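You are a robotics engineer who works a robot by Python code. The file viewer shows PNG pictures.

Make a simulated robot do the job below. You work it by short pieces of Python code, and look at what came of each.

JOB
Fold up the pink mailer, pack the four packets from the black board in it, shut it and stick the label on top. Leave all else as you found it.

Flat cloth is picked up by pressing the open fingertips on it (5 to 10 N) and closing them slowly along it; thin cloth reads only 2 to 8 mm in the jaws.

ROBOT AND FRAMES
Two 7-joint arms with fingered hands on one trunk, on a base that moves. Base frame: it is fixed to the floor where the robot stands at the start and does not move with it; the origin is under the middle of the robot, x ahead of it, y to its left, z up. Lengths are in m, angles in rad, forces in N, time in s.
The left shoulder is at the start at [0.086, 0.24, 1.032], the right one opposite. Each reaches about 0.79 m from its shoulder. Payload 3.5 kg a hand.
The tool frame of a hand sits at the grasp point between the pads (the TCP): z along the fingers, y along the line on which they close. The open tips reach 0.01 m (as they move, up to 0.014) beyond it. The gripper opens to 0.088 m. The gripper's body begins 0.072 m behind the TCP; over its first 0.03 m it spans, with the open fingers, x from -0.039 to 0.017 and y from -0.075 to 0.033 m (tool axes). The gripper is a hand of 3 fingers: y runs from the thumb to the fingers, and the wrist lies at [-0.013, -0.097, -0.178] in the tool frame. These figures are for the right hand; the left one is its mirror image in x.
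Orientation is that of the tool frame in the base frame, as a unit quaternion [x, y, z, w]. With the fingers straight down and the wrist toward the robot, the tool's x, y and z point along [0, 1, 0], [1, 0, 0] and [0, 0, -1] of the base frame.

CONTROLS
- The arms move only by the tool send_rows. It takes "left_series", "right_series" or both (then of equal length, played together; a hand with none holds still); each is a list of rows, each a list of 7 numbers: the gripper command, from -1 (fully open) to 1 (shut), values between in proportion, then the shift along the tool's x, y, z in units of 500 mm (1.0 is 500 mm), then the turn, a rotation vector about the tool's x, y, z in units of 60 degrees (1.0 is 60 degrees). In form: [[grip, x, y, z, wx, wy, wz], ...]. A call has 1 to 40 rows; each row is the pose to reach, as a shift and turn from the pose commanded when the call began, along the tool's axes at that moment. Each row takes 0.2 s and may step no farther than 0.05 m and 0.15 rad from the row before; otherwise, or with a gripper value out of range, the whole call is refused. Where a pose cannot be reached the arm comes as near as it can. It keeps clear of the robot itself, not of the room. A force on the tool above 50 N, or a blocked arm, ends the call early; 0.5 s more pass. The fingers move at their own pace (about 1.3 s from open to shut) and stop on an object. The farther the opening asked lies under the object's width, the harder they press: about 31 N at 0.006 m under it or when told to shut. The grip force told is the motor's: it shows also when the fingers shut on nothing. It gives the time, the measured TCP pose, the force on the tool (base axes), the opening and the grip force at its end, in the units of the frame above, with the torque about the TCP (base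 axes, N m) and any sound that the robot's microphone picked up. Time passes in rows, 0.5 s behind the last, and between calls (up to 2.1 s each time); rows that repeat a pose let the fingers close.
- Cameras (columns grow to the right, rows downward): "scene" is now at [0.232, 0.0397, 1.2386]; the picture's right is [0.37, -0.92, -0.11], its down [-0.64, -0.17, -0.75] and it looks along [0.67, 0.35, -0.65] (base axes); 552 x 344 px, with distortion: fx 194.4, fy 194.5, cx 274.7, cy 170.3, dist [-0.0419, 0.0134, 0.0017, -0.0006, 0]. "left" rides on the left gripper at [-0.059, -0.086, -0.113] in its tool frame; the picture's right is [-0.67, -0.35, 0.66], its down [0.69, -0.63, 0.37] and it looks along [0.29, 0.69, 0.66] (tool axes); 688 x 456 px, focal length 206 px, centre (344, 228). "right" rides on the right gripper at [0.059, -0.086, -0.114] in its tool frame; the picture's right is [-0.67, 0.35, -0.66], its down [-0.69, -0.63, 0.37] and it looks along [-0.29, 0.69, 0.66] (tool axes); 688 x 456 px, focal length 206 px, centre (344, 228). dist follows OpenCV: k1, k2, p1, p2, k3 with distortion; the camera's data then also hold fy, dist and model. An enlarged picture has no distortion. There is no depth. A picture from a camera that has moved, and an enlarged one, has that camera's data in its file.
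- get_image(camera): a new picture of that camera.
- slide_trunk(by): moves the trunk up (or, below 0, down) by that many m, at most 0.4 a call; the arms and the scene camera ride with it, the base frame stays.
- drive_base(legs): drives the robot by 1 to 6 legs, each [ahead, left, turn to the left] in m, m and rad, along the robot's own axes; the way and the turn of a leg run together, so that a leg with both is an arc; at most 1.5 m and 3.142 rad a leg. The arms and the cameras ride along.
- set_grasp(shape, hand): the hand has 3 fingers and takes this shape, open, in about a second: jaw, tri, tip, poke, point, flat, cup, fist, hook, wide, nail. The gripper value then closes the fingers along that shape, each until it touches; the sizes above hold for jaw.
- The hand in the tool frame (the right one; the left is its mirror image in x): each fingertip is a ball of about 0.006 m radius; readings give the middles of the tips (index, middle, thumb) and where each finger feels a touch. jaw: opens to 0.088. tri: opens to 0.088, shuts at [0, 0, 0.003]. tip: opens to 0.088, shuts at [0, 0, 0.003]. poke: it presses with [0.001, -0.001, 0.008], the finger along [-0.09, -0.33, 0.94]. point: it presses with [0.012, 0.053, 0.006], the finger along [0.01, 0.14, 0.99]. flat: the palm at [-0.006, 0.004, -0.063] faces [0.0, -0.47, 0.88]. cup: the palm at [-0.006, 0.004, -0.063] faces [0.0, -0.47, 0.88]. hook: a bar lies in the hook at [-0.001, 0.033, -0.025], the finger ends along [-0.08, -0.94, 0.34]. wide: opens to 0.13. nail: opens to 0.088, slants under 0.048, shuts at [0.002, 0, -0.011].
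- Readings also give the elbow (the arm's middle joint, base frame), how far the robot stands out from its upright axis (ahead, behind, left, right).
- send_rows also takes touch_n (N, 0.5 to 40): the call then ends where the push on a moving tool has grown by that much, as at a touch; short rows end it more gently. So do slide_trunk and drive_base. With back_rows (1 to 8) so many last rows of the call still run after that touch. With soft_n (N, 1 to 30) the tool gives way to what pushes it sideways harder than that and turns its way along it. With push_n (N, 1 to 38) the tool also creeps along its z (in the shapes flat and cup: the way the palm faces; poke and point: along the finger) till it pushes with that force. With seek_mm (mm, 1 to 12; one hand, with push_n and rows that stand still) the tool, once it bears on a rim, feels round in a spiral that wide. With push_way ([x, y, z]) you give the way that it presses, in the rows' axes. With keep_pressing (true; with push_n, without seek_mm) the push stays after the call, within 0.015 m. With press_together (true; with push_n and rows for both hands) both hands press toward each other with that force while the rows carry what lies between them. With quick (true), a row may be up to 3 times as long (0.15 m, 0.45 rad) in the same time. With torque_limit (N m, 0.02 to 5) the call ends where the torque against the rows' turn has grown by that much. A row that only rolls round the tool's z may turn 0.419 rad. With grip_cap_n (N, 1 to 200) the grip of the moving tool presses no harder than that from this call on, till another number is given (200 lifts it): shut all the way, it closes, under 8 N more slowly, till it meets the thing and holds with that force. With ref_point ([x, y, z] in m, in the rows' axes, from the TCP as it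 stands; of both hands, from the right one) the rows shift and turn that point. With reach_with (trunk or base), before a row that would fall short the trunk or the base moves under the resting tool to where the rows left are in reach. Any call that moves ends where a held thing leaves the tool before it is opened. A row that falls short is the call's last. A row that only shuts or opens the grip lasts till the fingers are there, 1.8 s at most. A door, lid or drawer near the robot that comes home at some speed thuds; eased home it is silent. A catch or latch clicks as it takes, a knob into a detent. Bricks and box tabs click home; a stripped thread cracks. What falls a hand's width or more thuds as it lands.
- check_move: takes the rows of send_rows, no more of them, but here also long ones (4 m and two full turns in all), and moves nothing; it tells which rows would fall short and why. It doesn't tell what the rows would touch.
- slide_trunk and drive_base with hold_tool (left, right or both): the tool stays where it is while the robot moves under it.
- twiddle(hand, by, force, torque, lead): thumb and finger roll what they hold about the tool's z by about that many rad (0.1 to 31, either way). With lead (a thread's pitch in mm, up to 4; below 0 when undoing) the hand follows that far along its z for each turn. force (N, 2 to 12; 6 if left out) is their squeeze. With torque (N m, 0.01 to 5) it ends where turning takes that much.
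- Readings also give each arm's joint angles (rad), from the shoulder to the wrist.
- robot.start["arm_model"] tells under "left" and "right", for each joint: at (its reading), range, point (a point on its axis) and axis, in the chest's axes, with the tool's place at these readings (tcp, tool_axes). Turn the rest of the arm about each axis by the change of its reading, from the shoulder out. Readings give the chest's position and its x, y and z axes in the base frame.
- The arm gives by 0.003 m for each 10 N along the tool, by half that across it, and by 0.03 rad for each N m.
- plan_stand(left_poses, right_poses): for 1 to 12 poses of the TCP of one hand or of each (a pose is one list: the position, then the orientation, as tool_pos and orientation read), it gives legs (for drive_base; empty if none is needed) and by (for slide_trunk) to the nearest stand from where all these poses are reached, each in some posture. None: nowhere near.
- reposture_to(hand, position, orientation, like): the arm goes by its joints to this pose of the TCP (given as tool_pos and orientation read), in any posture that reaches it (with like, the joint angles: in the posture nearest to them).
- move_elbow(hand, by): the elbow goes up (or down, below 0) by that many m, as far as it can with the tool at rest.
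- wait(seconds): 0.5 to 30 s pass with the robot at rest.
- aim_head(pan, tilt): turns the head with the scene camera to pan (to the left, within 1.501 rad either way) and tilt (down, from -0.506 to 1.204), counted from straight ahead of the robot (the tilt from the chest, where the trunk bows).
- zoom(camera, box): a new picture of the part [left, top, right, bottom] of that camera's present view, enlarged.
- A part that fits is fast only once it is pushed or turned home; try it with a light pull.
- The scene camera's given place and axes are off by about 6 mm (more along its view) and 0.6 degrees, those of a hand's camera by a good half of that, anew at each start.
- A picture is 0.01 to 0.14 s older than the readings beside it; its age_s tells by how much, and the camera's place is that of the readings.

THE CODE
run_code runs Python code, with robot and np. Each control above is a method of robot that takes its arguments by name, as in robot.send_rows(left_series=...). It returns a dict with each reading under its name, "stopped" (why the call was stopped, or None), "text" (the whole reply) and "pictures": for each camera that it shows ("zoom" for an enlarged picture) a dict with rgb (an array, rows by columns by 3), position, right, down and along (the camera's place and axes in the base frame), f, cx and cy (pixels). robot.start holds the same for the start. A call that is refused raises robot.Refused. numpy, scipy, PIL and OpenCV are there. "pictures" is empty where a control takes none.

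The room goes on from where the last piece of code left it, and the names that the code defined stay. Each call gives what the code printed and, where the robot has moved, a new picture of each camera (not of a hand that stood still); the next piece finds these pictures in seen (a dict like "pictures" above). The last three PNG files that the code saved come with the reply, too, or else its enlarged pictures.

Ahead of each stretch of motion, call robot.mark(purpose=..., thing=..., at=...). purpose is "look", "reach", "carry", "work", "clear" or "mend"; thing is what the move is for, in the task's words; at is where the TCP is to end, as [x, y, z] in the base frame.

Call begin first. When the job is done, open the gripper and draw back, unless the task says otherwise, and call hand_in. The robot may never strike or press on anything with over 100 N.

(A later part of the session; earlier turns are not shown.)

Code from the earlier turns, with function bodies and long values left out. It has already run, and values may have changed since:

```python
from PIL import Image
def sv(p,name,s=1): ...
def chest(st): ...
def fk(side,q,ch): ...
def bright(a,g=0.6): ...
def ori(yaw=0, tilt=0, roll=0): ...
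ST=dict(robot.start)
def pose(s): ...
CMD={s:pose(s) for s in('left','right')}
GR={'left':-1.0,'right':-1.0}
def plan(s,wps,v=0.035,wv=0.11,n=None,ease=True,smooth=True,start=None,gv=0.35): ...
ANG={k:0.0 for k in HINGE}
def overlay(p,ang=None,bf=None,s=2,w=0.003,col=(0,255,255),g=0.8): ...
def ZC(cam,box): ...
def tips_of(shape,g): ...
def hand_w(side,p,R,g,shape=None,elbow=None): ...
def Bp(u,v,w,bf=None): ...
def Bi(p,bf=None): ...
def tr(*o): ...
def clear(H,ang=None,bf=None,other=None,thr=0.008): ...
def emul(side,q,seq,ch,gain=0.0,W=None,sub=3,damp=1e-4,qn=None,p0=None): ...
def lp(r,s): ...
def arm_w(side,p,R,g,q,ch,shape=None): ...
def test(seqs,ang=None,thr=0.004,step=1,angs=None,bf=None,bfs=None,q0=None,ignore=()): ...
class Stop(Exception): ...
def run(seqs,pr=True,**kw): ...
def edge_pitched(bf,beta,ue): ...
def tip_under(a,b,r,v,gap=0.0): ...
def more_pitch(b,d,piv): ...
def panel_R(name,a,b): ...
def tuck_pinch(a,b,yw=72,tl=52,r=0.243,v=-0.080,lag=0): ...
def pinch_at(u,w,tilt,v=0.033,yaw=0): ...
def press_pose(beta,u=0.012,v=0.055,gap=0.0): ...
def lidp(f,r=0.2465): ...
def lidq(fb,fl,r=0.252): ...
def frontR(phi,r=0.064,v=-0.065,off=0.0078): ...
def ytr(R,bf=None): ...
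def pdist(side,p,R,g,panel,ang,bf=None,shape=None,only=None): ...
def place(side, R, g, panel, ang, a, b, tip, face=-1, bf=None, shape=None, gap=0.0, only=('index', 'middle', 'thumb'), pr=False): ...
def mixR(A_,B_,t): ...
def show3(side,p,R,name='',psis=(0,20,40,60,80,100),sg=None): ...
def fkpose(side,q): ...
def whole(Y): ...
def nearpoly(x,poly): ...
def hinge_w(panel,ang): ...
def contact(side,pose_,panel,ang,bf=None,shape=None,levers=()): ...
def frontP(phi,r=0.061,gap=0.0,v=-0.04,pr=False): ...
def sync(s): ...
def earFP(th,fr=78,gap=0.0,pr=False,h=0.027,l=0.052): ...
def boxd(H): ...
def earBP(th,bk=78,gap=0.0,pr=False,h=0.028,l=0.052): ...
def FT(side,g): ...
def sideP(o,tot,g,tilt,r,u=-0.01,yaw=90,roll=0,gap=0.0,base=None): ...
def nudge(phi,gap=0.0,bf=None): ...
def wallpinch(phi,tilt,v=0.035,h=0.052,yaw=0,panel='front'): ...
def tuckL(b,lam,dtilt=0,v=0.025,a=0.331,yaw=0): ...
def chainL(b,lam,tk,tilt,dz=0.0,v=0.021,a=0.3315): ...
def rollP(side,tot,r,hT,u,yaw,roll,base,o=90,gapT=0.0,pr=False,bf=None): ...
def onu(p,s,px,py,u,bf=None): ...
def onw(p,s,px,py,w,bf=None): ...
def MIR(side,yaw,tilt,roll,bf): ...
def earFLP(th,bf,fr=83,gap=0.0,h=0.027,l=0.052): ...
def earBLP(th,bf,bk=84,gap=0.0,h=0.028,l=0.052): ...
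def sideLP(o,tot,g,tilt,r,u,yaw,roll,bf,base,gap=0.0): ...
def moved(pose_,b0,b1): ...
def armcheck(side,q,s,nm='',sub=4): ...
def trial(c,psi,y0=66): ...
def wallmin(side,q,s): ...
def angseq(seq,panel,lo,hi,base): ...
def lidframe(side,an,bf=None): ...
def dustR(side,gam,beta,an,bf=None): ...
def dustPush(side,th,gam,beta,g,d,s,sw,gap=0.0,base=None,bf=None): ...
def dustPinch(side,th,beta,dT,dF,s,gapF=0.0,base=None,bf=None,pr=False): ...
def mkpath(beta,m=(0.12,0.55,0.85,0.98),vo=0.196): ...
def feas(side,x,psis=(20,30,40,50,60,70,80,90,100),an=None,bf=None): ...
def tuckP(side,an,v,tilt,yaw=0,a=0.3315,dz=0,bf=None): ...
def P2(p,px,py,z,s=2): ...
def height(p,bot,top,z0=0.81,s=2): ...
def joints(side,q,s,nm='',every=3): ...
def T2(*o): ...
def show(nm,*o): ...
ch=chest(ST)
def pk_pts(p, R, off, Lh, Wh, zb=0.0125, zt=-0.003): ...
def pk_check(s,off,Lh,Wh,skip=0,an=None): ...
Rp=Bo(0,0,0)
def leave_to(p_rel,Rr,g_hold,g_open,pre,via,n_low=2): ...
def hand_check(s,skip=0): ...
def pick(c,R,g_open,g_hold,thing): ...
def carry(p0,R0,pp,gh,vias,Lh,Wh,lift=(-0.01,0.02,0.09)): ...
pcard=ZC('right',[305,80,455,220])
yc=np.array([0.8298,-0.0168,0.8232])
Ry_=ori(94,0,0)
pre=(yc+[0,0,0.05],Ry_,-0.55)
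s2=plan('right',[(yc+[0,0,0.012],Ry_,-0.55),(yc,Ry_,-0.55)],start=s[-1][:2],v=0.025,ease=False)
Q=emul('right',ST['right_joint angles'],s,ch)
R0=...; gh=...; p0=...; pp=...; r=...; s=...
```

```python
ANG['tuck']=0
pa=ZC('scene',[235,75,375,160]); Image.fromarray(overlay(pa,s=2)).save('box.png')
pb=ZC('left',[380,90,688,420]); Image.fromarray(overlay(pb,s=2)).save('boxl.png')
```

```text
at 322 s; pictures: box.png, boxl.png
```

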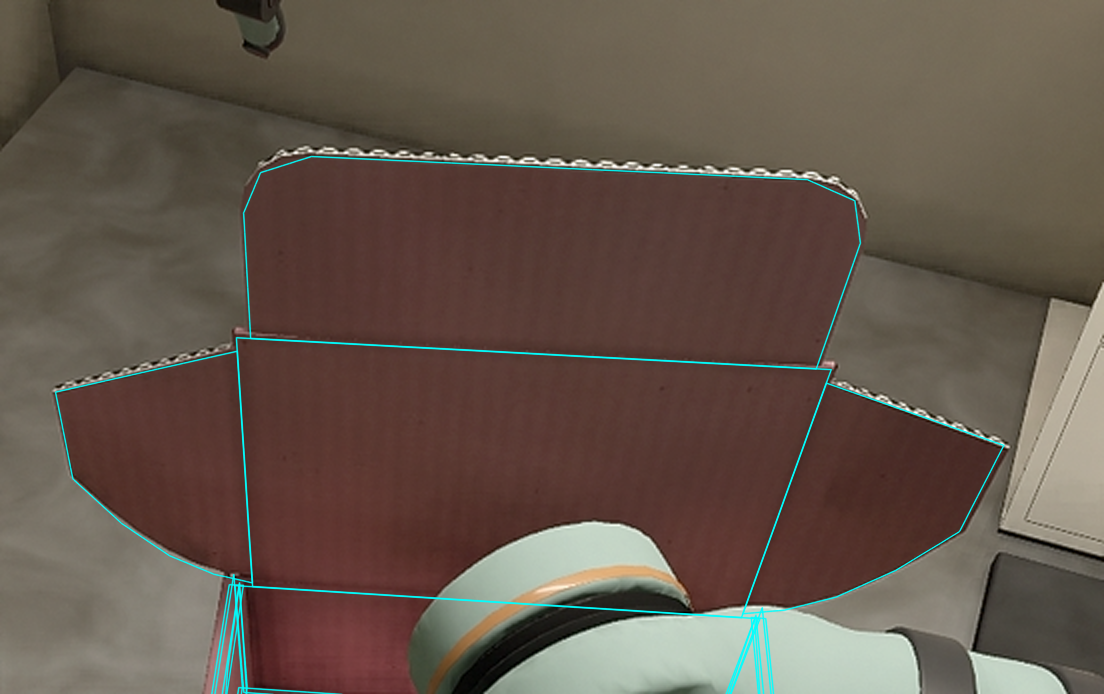

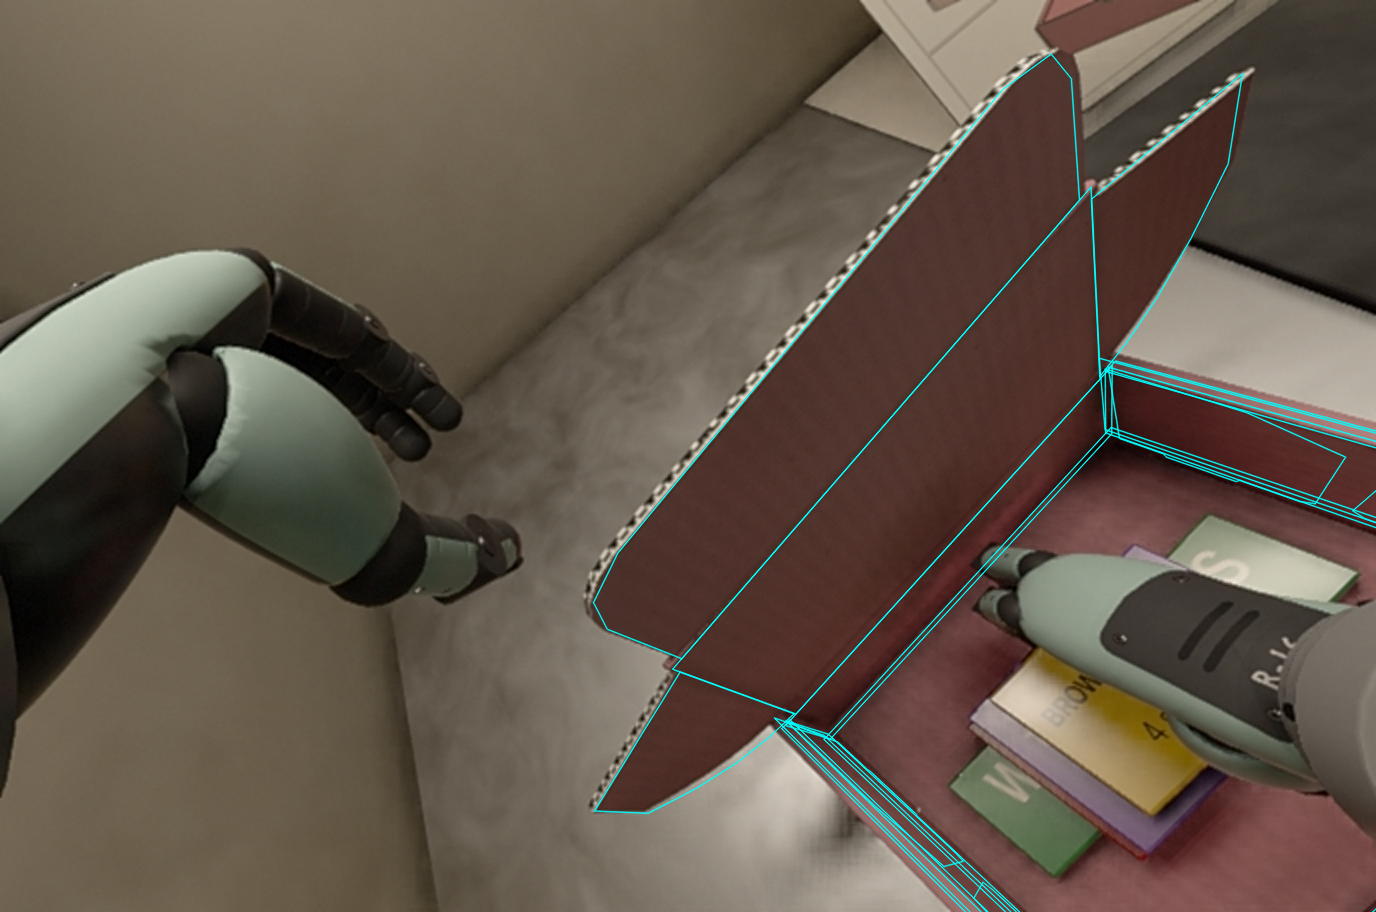

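```python
ch=chest(ST);ANG.update(dustL=0.5,dustR=1.5);s_=0.088;beta=30
def dustPush(side,th,gam,beta,g,d,s,sw,gap=0.0,base=None,bf=None):
    base=base or ANG;k='dust'+side[0].upper();sg=1 if side=='left' else -1
    an=dict(base);an.update({k:th,'lid':base['lid']+sw})
    R=dustR(side,gam,beta,base,bf)
    return place(side,R,g,k,an,0.1465+s,sg*(0.102+d),tips_of('jaw',g)[2],gap=gap,only=('thumb',),bf=bf),an
x0=dustPush('right',1.5,0,beta,-0.7,0.054,s_,0,gap=0.007)[0];R1=x0[1];print(Bi(x0[0]))
prel=pp+[0,0,-0.001]
s0=[(prel,Rp,-0.1),(prel,Rp,-0.35),(prel+[0,0,0.003],Rp,-0.45)]
GR['right']=-0.45
s1=plan('right',[(Bp(-0.002,0,0.085),Rp,-0.45),(Bp(-0.006,-0.04,0.115),mixR(Rp,R1,0.1),-0.2),(Bp(0.015,-0.16,0.145),mixR(Rp,R1,0.6),0.35),(Bp(0.07,-0.2,0.16),mixR(Rp,R1,0.92),0.2),(Bp(0.118,-0.188,0.163),R1,-0.45),x0],start=s0[-1][:2],v=0.033)
GR['right']=gh
sR=s0+s1
xt=tuckP('left',ANG,-0.055,2);
sL=plan('left',[(xt[0]+[-0.012,0.04,0.062],mixR(CMD['left'][1],xt[1],0.75),0.25),(xt[0]+[0,0.002,0.04],xt[1],0.25),(xt[0]+[0,0,0.001],xt[1],0.25)],v=0.025)
sL=[(*CMD['left'],GR['left'])]*(len(sR)-len(sL)-3)+sL+[(xt[0]+[0,0,0.001],xt[1],g) for g in(0.65,1,1)]
print(len(sL),len(sR))
Q=test({'left':sL,'right':sR},thr=0.012)
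joints('right',np.array(ST['right_joint angles']),sR);q=armcheck('left',np.array(ST['left_joint angles']),sL)
PK=[(1.5,0,-0.7,0.054,0),(8,2,-0.7,0.054,3),(20,6,-0.7,0.054,3),(40,12,-0.7,0.053,2.5),(60,18,-0.7,0.052,2),(80,22,-0.6,0.051,1)]
KD=[dustPush('right',th,gam,beta,g,d,s_,sw) for th,gam,g,d,sw in PK]
KP=[dustPinch('right',th,beta,0.048,dF,s_,gp,pr=True) for th,dF,gp in[(100,0.022,0.004),(120,0.03,0),(140,0.037,0),(152,0.04,0),(162,0.042,0)]]
HL=arm_w('left',*xt,Q['left'][-1],ch)
for x,an in KD+KP: print(round(an['dustR']),Bi(x[0]).round(3),clear(hand_w('right',*x),an,other=HL,thr=0.008))
joints('right',Q['right'][-1],plan('right',[k[0] for k in KD+KP],start=sR[-1][:2]))
```

```text
[ 0.1227 -0.1575  0.1683]
18 18
near: {'r:middle1-lid': (11, 2), 'r:middle2-lid': (11, 2), 'r:index1-dustR': (3, 11), 'r:index2-dustR': (1, 11), 'r:middle1-dustR': (8, 10), 'r:middle2-dustR': (8, 10), 'l:index2-tuck': (-1, 16), 'l:middle2-tuck': (-1, 16), 'l:thumb2-tuck': (-1, 16), 'r:thumb2-dustR': (7, 17)}
  left n 18 end q [ 1.76  0.25 -1.14  1.33  1.52 -1.87  1.91] elbow [0.46 0.37 1.21] limit margin 0.65 j 2 max dq 0.09 elb zmin 1.2
  right n 18 end q [ 0.6   1.03 -0.44  1.59  1.9  -0.68  0.74] elbow [ 0.61 -0.28  1.04] limit margin 0.27 j 4 max dq 0.25 elb zmin 1.01
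 n 18 end [ 0.61  1.02 -0.45  1.58  1.89 -0.68  0.73] elb [ 0.62 -0.28  1.04] margin 0.28 j 4 dq 0.25 {'dispenser': 58, 'label': 56, 'board': 112, 'card': 34}
    [ 1.74  0.25 -1.13  1.32  1.5  -1.86  1.89] elb [0.46 0.37 1.2 ] margin 0.65 2 wall (np.float64(0.081), 'forearm', 0) table 0.355 dq 0.09
100 spacing 0.0637 gam 19.3 g -0.22
120 spacing 0.0543 gam 13.3 g 0.01
140 spacing 0.0444 gam 6.5 g 0.24
152 spacing 0.0367 gam 1.8 g 0.43
162 spacing 0.0295 gam -2.6 g 0.6
2 [ 0.115 -0.157  0.168] {'thumb2-dustR': 0}
8 [ 0.105 -0.156  0.168] {'thumb2-dustR': 0}
20 [ 0.093 -0.152  0.167] {'thumb2-dustR': 0}
40 [ 0.077 -0.139  0.166] {'thumb2-dustR': 0}
60 [ 0.063 -0.122  0.166] {'thumb2-dustR': 0}
80 [ 0.054 -0.104  0.167] {'thumb2-dustR': 0}
100 [ 0.049 -0.093  0.168] {'index2-lid': 4, 'middle2-lid': 7, 'thumb2-dustR': 1}
120 [ 0.048 -0.081  0.168] {'index2-lid': 0, 'middle2-lid': 2, 'thumb2-dustR': 1}
140 [ 0.052 -0.07   0.168] {'index2-lid': 0, 'middle2-lid': 1, 'thumb2-dustR': 1}
152 [ 0.056 -0.065  0.168] {'index2-lid': 0, 'middle2-lid': 1, 'palm-lid': 7, 'thumb2-dustR': 1, 'palm-dustR': 7}
162 [ 0.059 -0.062  0.168] {'index1-lid': 8, 'index2-lid': 0, 'middle2-lid': 0, 'palm-lid': 5, 'index1-dustR': 8, 'thumb2-dustR': 0, 'palm-dustR': 5}
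 n 12 end [ 0.54  0.92 -0.5   1.95  1.11 -0.69  1.51] elb [ 0.6  -0.27  1.01] margin 0.56 j 4 dq 0.33 {'dispenser': 69, 'label': 63, 'board': 114, 'card': 45}
at 322 s; pictures: none, as the robot has not moved
```

```python
GR['right']=-0.45
s1=plan('right',[(Bp(-0.002,0,0.085),Rp,-0.45),(Bp(-0.008,-0.045,0.116),mixR(Rp,R1,0.12),-0.15),(Bp(0.008,-0.172,0.147),mixR(Rp,R1,0.68),0.4),(Bp(0.068,-0.204,0.162),mixR(Rp,R1,0.96),0.25),(Bp(0.116,-0.19,0.166),R1,-0.45),x0],start=s0[-1][:2],v=0.033)
GR['right']=gh
sR=s0+s1
sL=sL[-14:];sL=[(*CMD['left'],GR['left'])]*(len(sR)-len(sL))+sL
Q=test({'left':sL,'right':sR},thr=0.012);joints('right',np.array(ST['right_joint angles']),sR)
robot.mark(purpose='reach',thing='right dust flap and lid of the pink mailer',at=x0[0].tolist())
r=run({'left':sL,'right':sR},grip_cap_n=200)
pa=ZC('scene',[235,65,395,215]); Image.fromarray(overlay(pa,s=2)).save('box.png')
```

```text
near: {'r:middle1-lid': (11, 2), 'r:middle2-lid': (11, 2), 'r:index2-dustR': (10, 13), 'l:index2-tuck': (-1, 17), 'l:middle2-tuck': (-1, 17), 'l:thumb2-tuck': (-1, 17), 'r:thumb2-dustR': (7, 18)}
  left n 19 end q [ 1.76  0.25 -1.14  1.33  1.52 -1.87  1.91] elbow [0.46 0.37 1.21] limit margin 0.65 j 2 max dq 0.09 elb zmin 1.2
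  right n 19 end q [ 0.62  1.05 -0.48  1.59  1.92 -0.65  0.72] elbow [ 0.62 -0.28  1.05] limit margin 0.24 j 4 max dq 0.29 elb zmin 1.01
 n 19 end [ 0.62  1.04 -0.48  1.58  1.91 -0.65  0.72] elb [ 0.62 -0.28  1.04] margin 0.25 j 4 dq 0.29 {'dispenser': 58, 'label': 56, 'board': 108, 'card': 34}
t 327.2 stopped: None
  left [0.7477, 0.1868, 1.0672] F [0.1, 1.0, -0.8] M [-0.01, -0.05, -0.01] w 0.0 30.9 elb [0.4523, 0.3719, 1.2036] q [1.75, 0.25, -1.14, 1.33, 1.51, -1.86, 1.9]
  right [0.8385, 0.1156, 0.9698] F [0.0, 0.3, 0.2] M [0.02, -0.01, 0.01] w 0.0767 0.2 elb [0.617, -0.2834, 1.0483] q [0.61, 1.05, -0.48, 1.61, 1.88, -0.64, 0.75]
  | left_touch: [[-0.0057, -0.0009, 0.0033], [0.0084, -0.0001, 0.0025], [0.0007, -0.0043, 0.0023]]
  | left joints allow a turn about the tool's z of: [1.92, -0.873]
  | right joints allow a turn about the tool's z of: [2.094, -1.571]
  | stops so far: 1
at 327 s; pictures: scene, right, left, box.png
```

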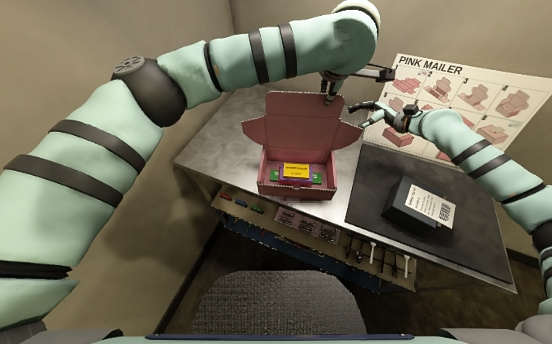

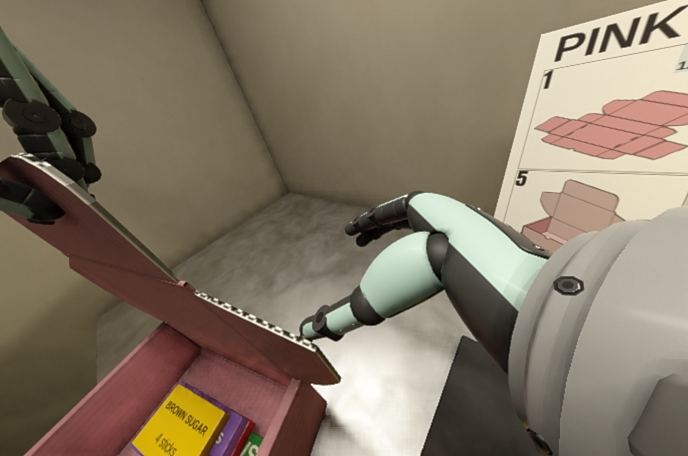

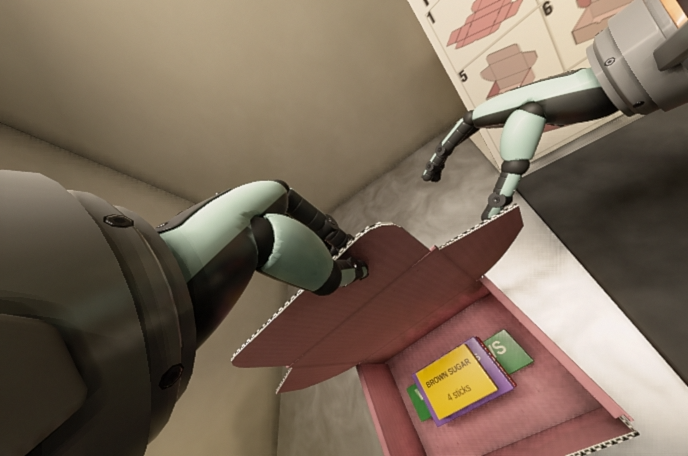

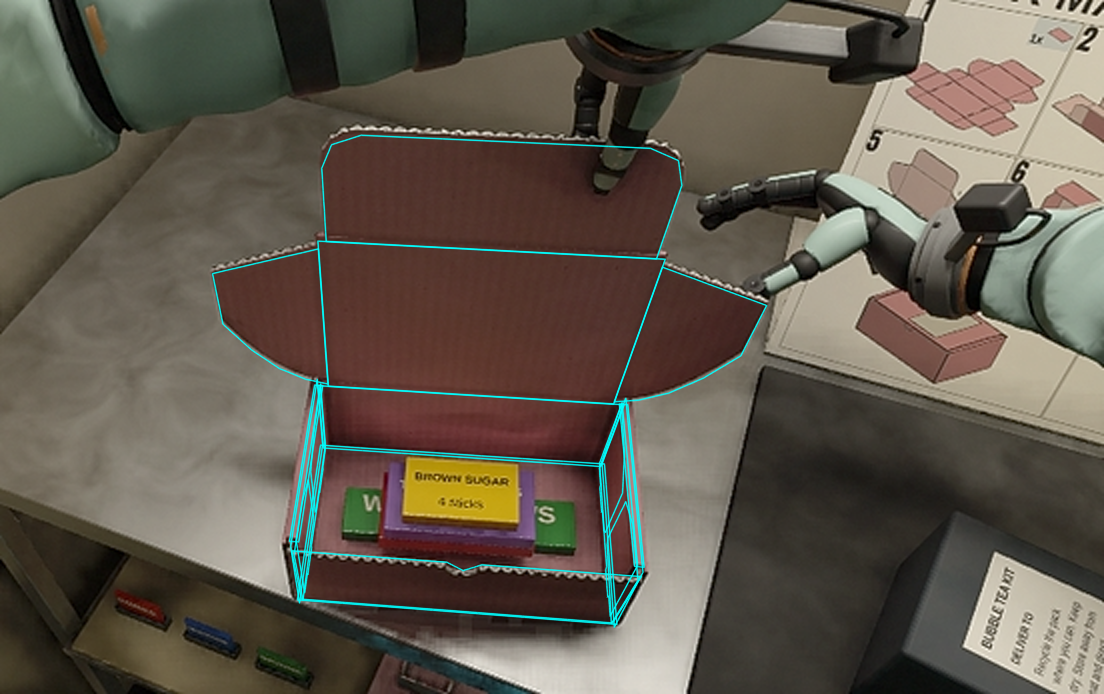

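```python
pL,RL=CMD['left']
sL=plan('left',[(pL+[0,0,-0.0055],RL,1)],n=2)
sR=plan('right',[KD[0][0]],n=2)+plan('right',[k[0] for k in KD[1:4]],v=0.012,wv=0.08,start=KD[0][0][:2],ease=False)
print(len(sR))
robot.mark(purpose='work',thing='right dust flap of the pink mailer',at=KP[-1][0][0].tolist())
r=run({'left':sL,'right':sR})
ANG['dustR']=40
pa=ZC('scene',[235,65,395,215]); Image.fromarray(overlay(pa,s=2)).save('box.png')
pb=ZC('left',[220,100,660,456]); Image.fromarray(overlay(pb,s=2)).save('boxl.png')
```

```text
6
t 328.9 stopped: None
  left [0.7491, 0.1871, 1.0671] F [-1.1, -1.6, 9.7] M [-0.02, 0.02, -0.01] w 0.0 30.9 elb [0.4565, 0.3715, 1.2024] q [1.74, 0.25, -1.14, 1.33, 1.5, -1.85, 1.89]
  right [0.7884, 0.1141, 0.9678] F [2.4, -0.7, 0.4] M [-0.01, -0.02, 0.02] w 0.0744 0.1 elb [0.6071, -0.287, 1.0371] q [0.56, 1.03, -0.41, 1.65, 2.12, -0.83, 0.56]
  | left_touch: [[-0.0043, -0.0006, 0.0024], [0.0083, -0.0013, 0.0016], [-0.0004, -0.0039, 0.0023]]
  | right_touch: [-, -, [0.002, -0.0508, 0.0082]]
  | left joints allow a turn about the tool's z of: [1.92, -0.873]
  | right joints allow a turn about the tool's z of: [2.094, -1.396]
  | stops so far: 1
  !! off left [ 0.0022 -0.0003  0.0046] 0.005
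at 329 s; pictures: scene, right, box.png, boxl.png
```

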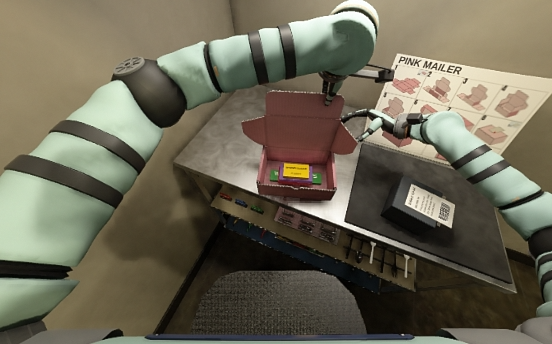

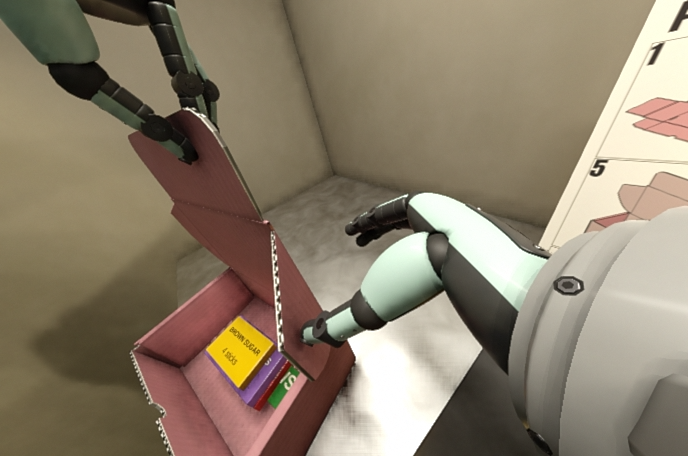

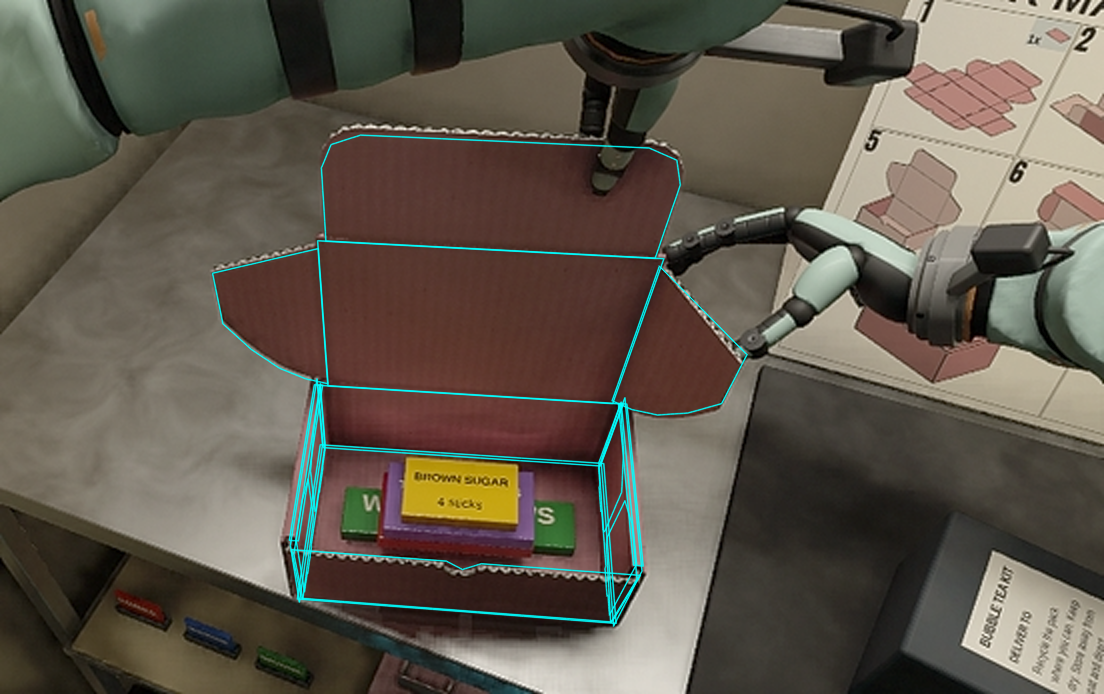

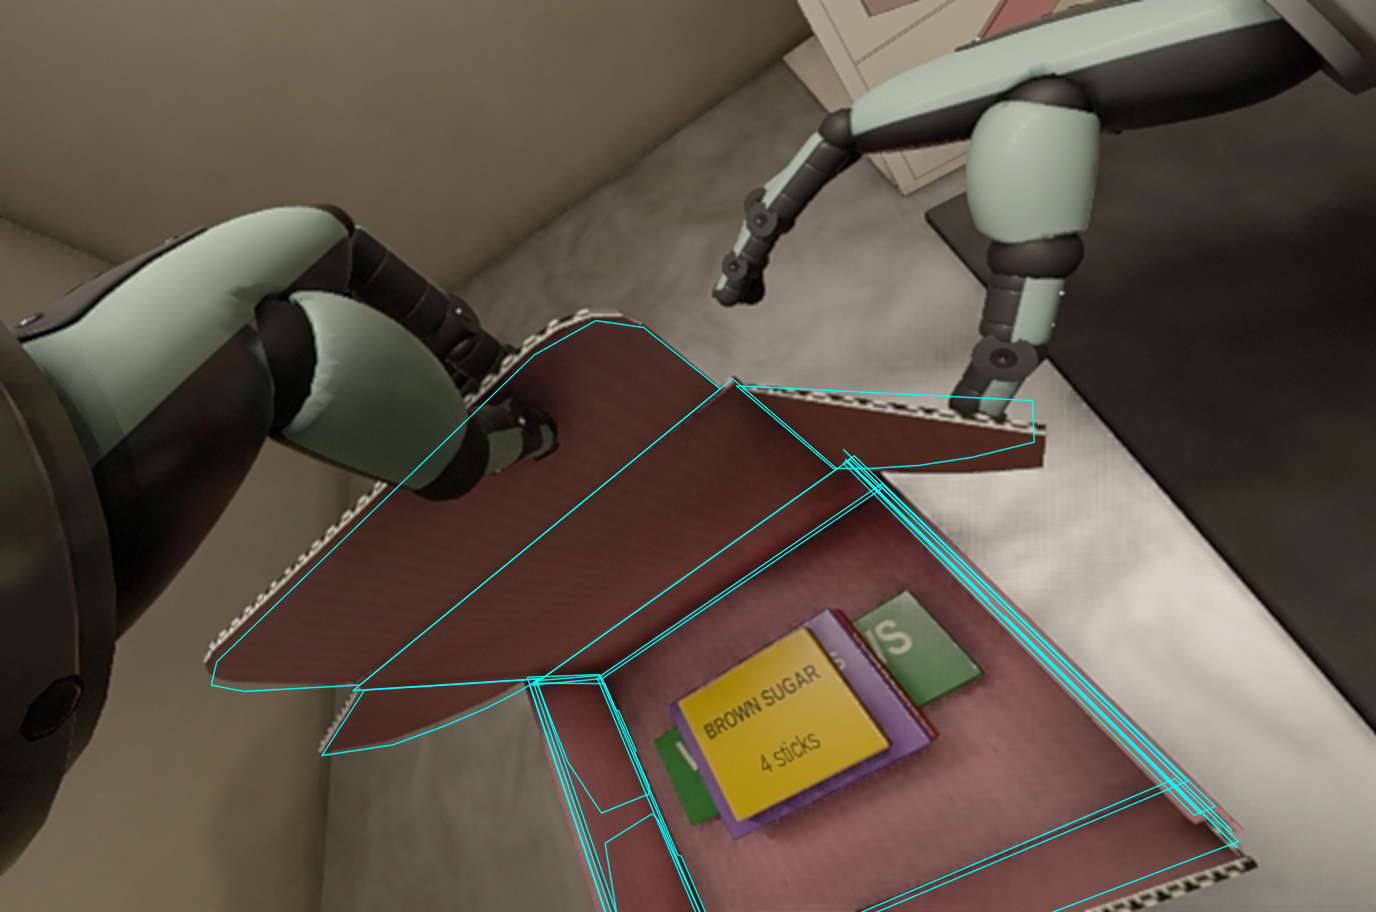

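```python
KP=[dustPinch('right',th,beta,0.048,dF,s_,gp) for th,dF,gp in[(100,0.022,0.004),(120,0.03,0),(140,0.037,0),(152,0.04,0),(160,0.042,0)]]
sR=plan('right',[k[0] for k in KD[4:]+KP],v=0.014,wv=0.08,gv=0.2);sR+=[sR[-1]];print(len(sR),sR[-1][2])
r=run({'right':sR})
print(ST['right_fingertips'])
ANG['dustR']=160
pa=ZC('scene',[235,65,395,215]); Image.fromarray(overlay(pa,s=2)).save('box.png')
pb=ZC('left',[330,130,560,350]); Image.fromarray(overlay(pb,s=2)).save('boxl.png')
pc=ZC('right',[150,100,480,400]); Image.fromarray(overlay(pc,s=2)).save('boxr.png')
```

```text
12 0.5670030982473608
t 332.7 stopped: None
  left [0.7477, 0.1881, 1.0664] F [-1.7, -0.6, 10.1] M [0.0, 0.02, 0.04] w 0.0 30.4 elb [0.4548, 0.3732, 1.2006] q [1.75, 0.25, -1.13, 1.33, 1.51, -1.86, 1.9]
  right [0.7423, 0.1793, 0.9693] F [4.2, 1.8, 0.5] M [-0.02, -0.03, 0.0] w 0.019 12.0 elb [0.6068, -0.2743, 1.0188] q [0.58, 0.98, -0.55, 1.96, 1.14, -0.64, 1.51]
  | left_touch: [[-0.0048, -0.0011, 0.0034], [0.0078, -0.0014, 0.0019], [-0.0001, -0.0042, 0.0018]]
  | right_touch: [[0.0049, 0.0062, 0.0013], [-0.0086, 0.0062, 0.0034], [0.0009, -0.0122, 0.0024]]
  | right joints allow a turn about the tool's z of: [2.094, -0.175]
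  | stops so far: 1
[[0.0049, 0.0099, 0.0021], [-0.0093, 0.0099, 0.0037], [0.0003, -0.0171, 0.001]]
at 333 s; pictures: scene, right, box.png, boxl.png, boxr.png
```

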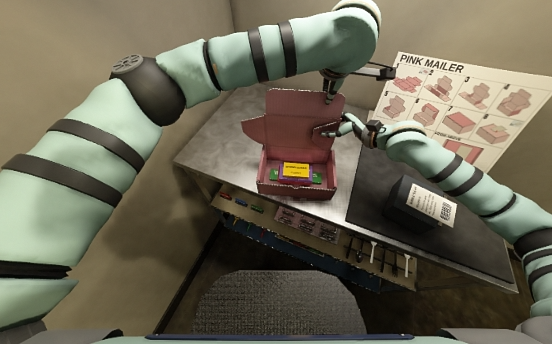

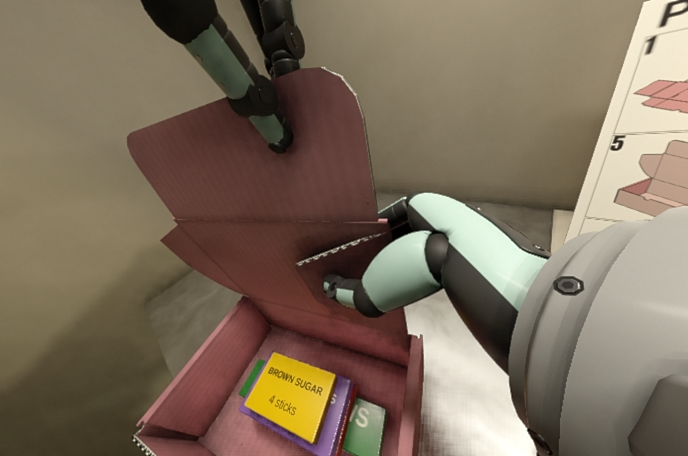

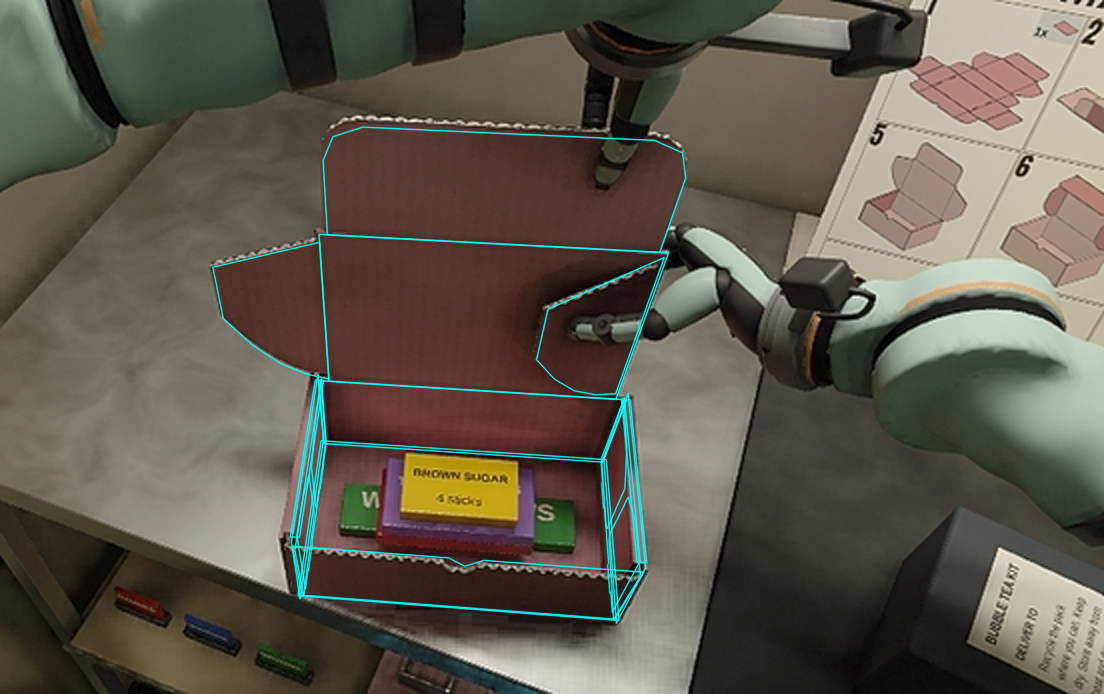

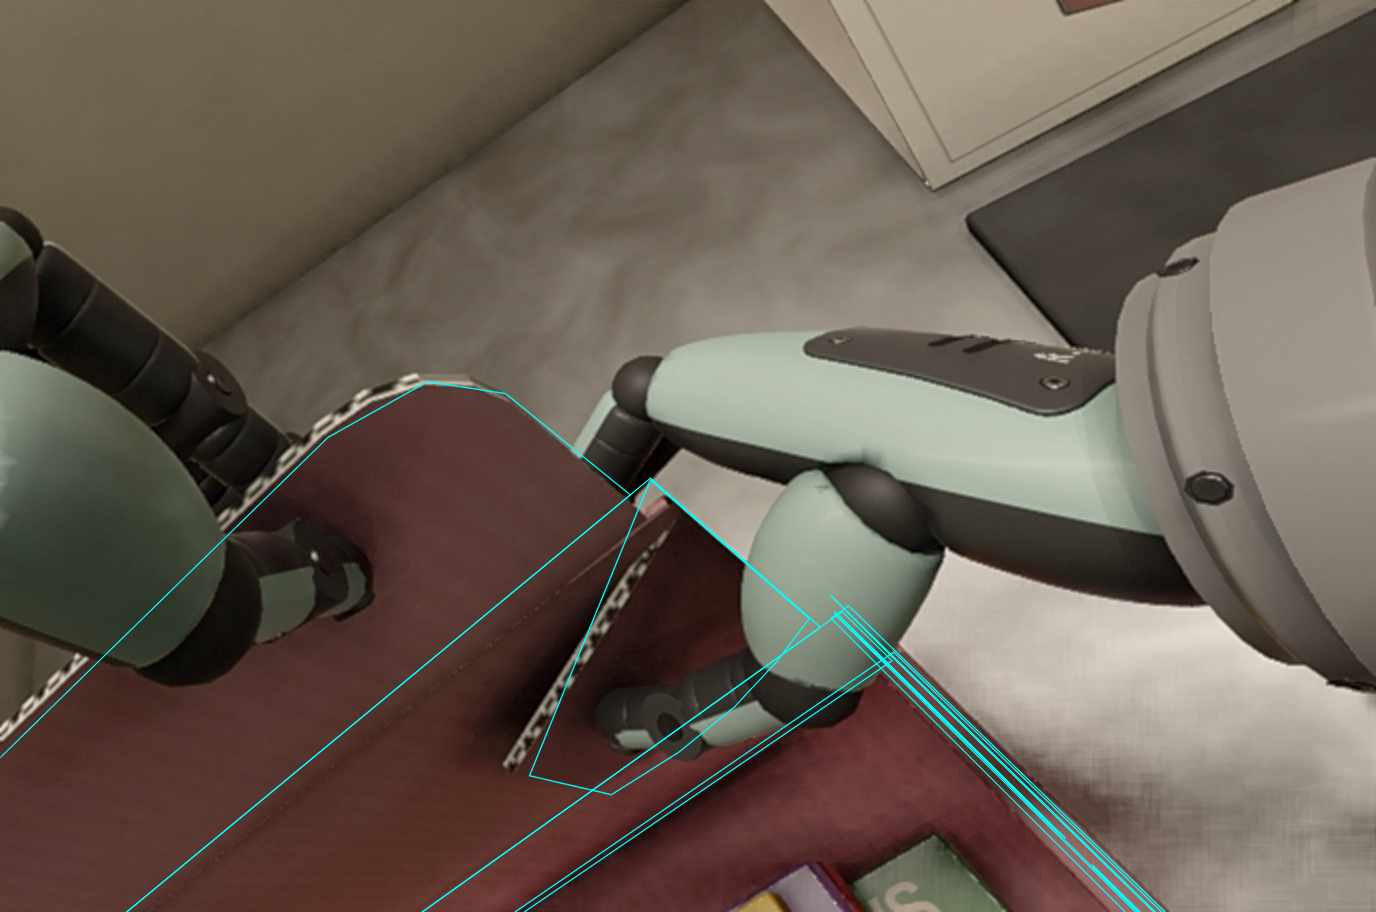

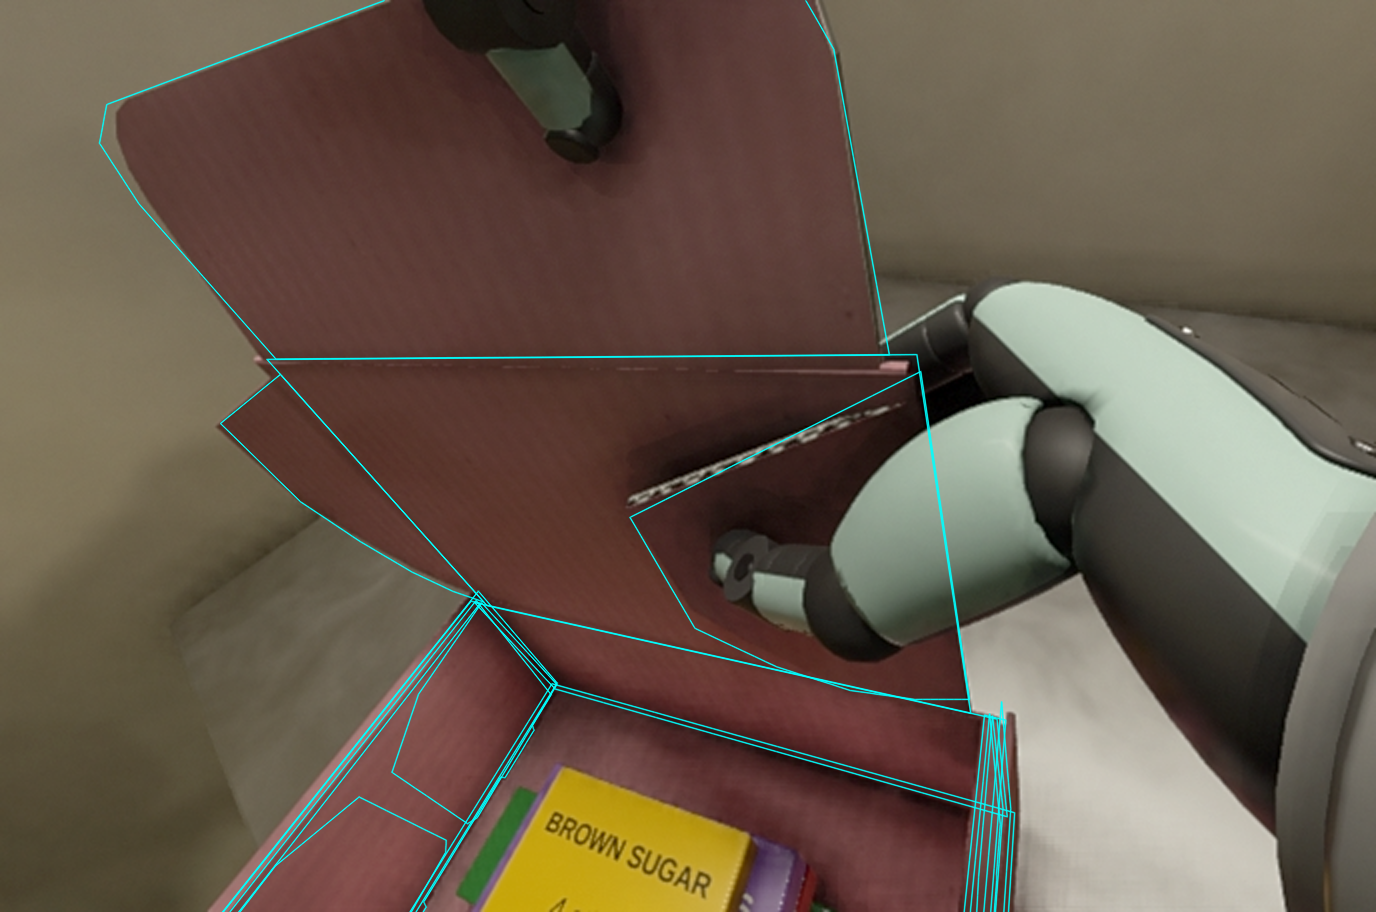

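```python
back=[dustPinch('right',140,beta,0.048,0.037,s_,0.002)[0],dustPinch('right',115,beta,0.048,0.028,s_,0.004)[0],dustPush('right',88,18,beta,-0.6,0.05,s_,0,gap=0.002)[0],dustPush('right',72,16,beta,-0.6,0.052,s_,0,gap=0.004)[0]]
sR=plan('right',back,v=0.02,wv=0.1,gv=0.28);print(len(sR))
robot.mark(purpose='clear',thing='right dust flap of the pink mailer',at=sR[-1][0].tolist())
r=run({'right':sR},pr=False)
ANG['dustR']=100
pb=ZC('left',[330,130,560,350]); Image.fromarray(overlay(pb,s=2)).save('boxl.png')
pc=ZC('right',[150,100,480,400]); Image.fromarray(overlay(pc,s=2)).save('boxr.png')
```

```text
7
at 335 s; pictures: scene, right, boxl.png, boxr.png
```

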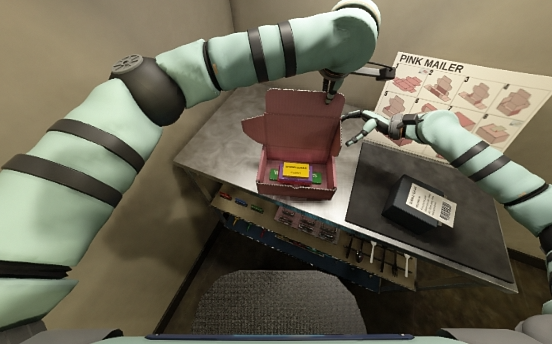

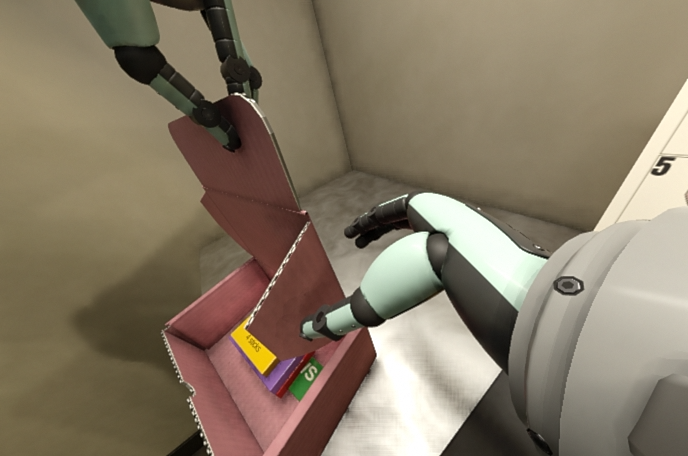

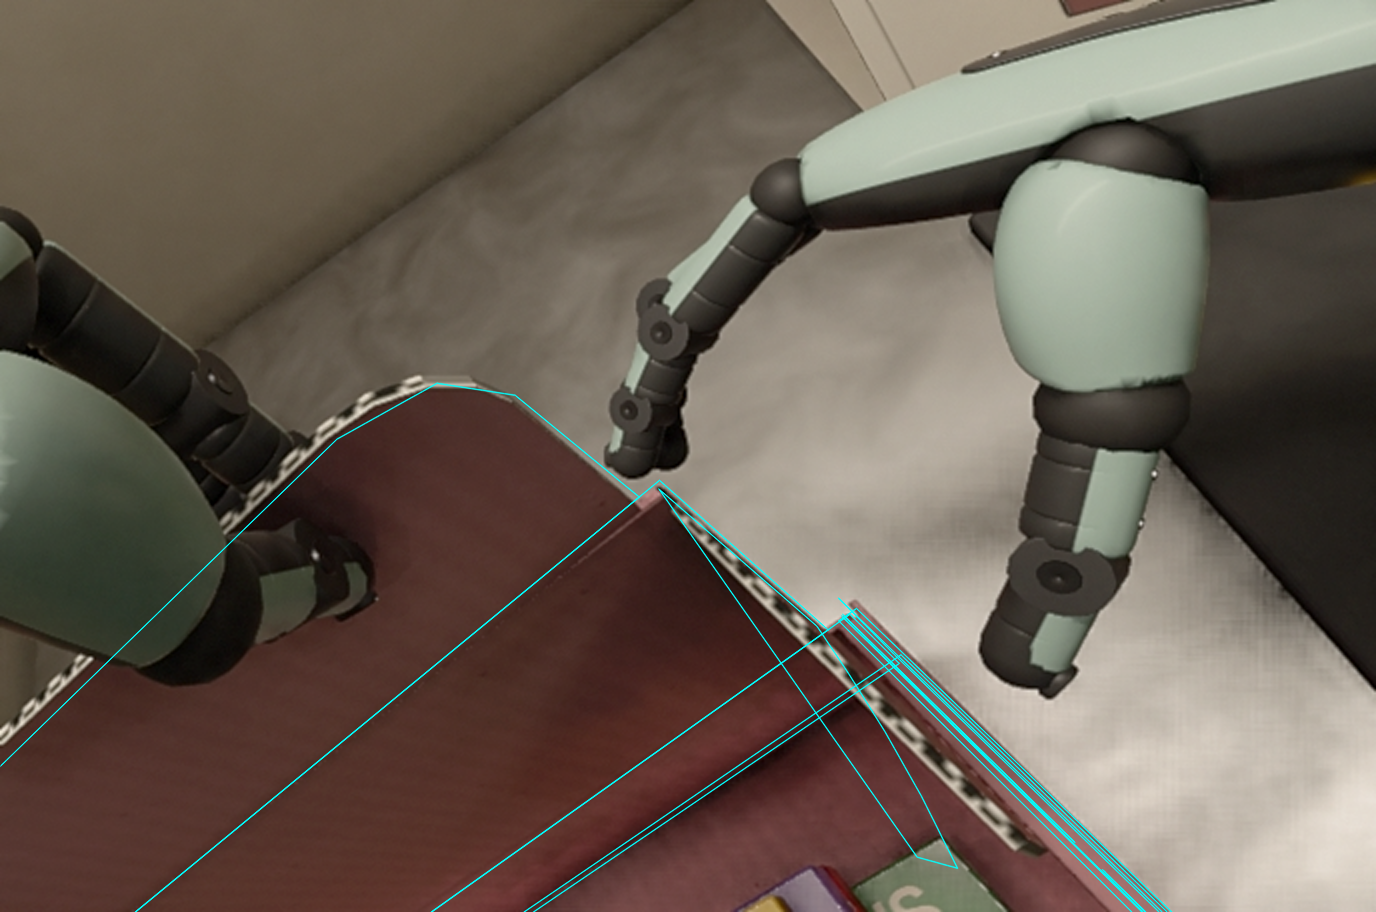

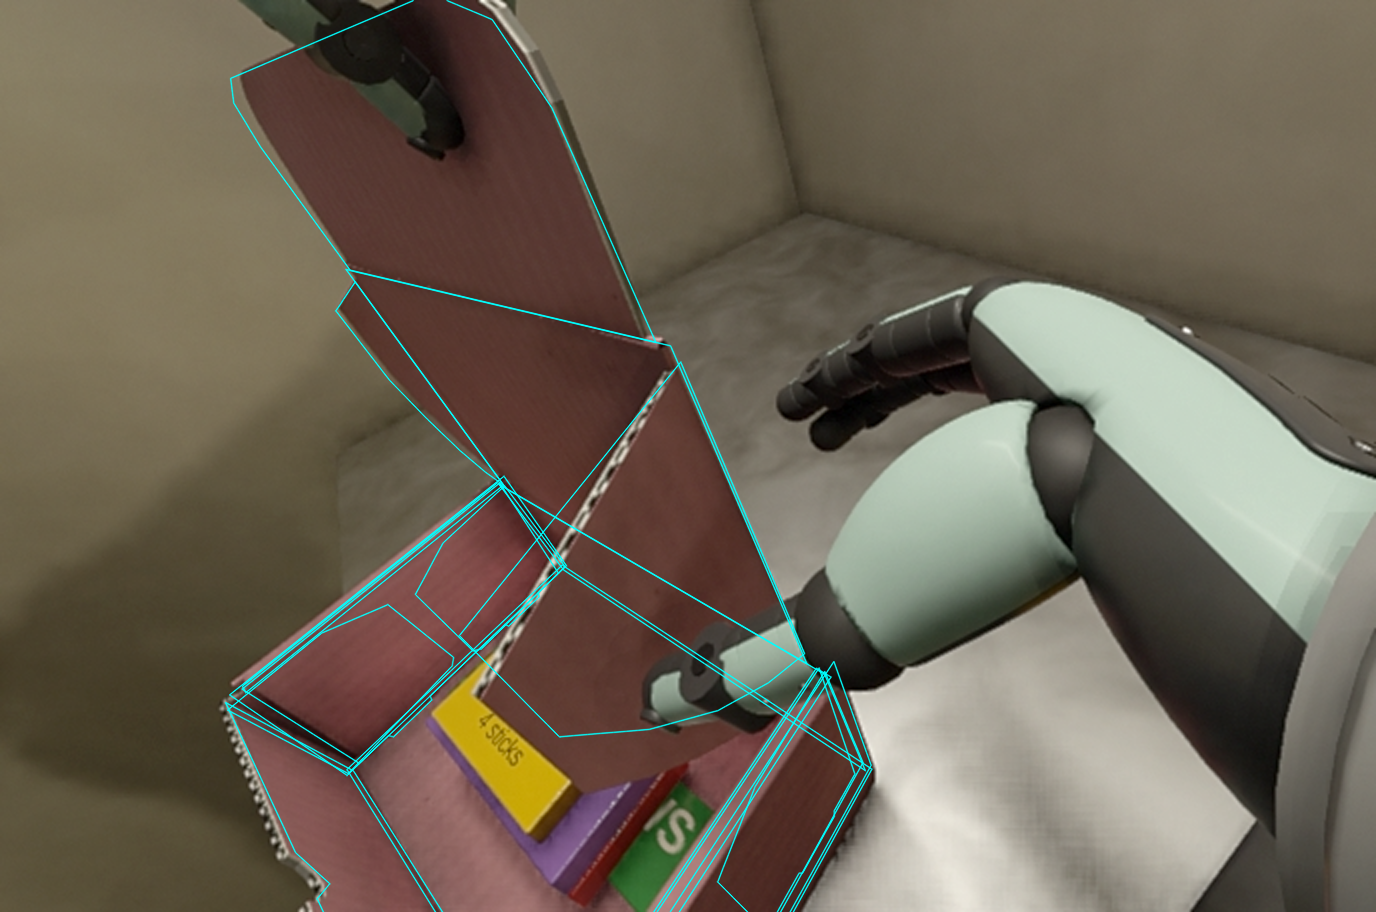

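```python
X1=show('tip top',(pb,1018,847),(pc,478,695));X2=show('root top',(pb,676,518),(pc,668,372));X3=show('tip low',(pb,1040,848),(pc,594,794))
print(Bi(X1).round(4),Bi(X2).round(4),Bi(X3).round(4))
d=Bi(X1)-Bi(X2);print('angle',90+np.degrees(np.arctan2(d[1],-d[0])))
pb2=ZC('left',[470,240,660,456]); sv(bright(pb2['rgb'],0.6),'b.png',2)
pa=ZC('scene',[300,110,360,205]); sv(bright(pa['rgb'],0.6),'a.png',2)
```

```text
tip top [0.6998 0.1169 0.9781] [0.0002, 0.0002]
root top [0.7607 0.1451 1.0053] [0.0015, 0.0015]
tip low [0.7024 0.1167 0.93  ] [0.0, 0.0]
[-0.0062 -0.1014  0.1781] [ 0.061  -0.0994  0.2053] [-0.0038 -0.1027  0.13  ]
angle 88.2431575082433
at 335 s; pictures: b.png, a.png
```

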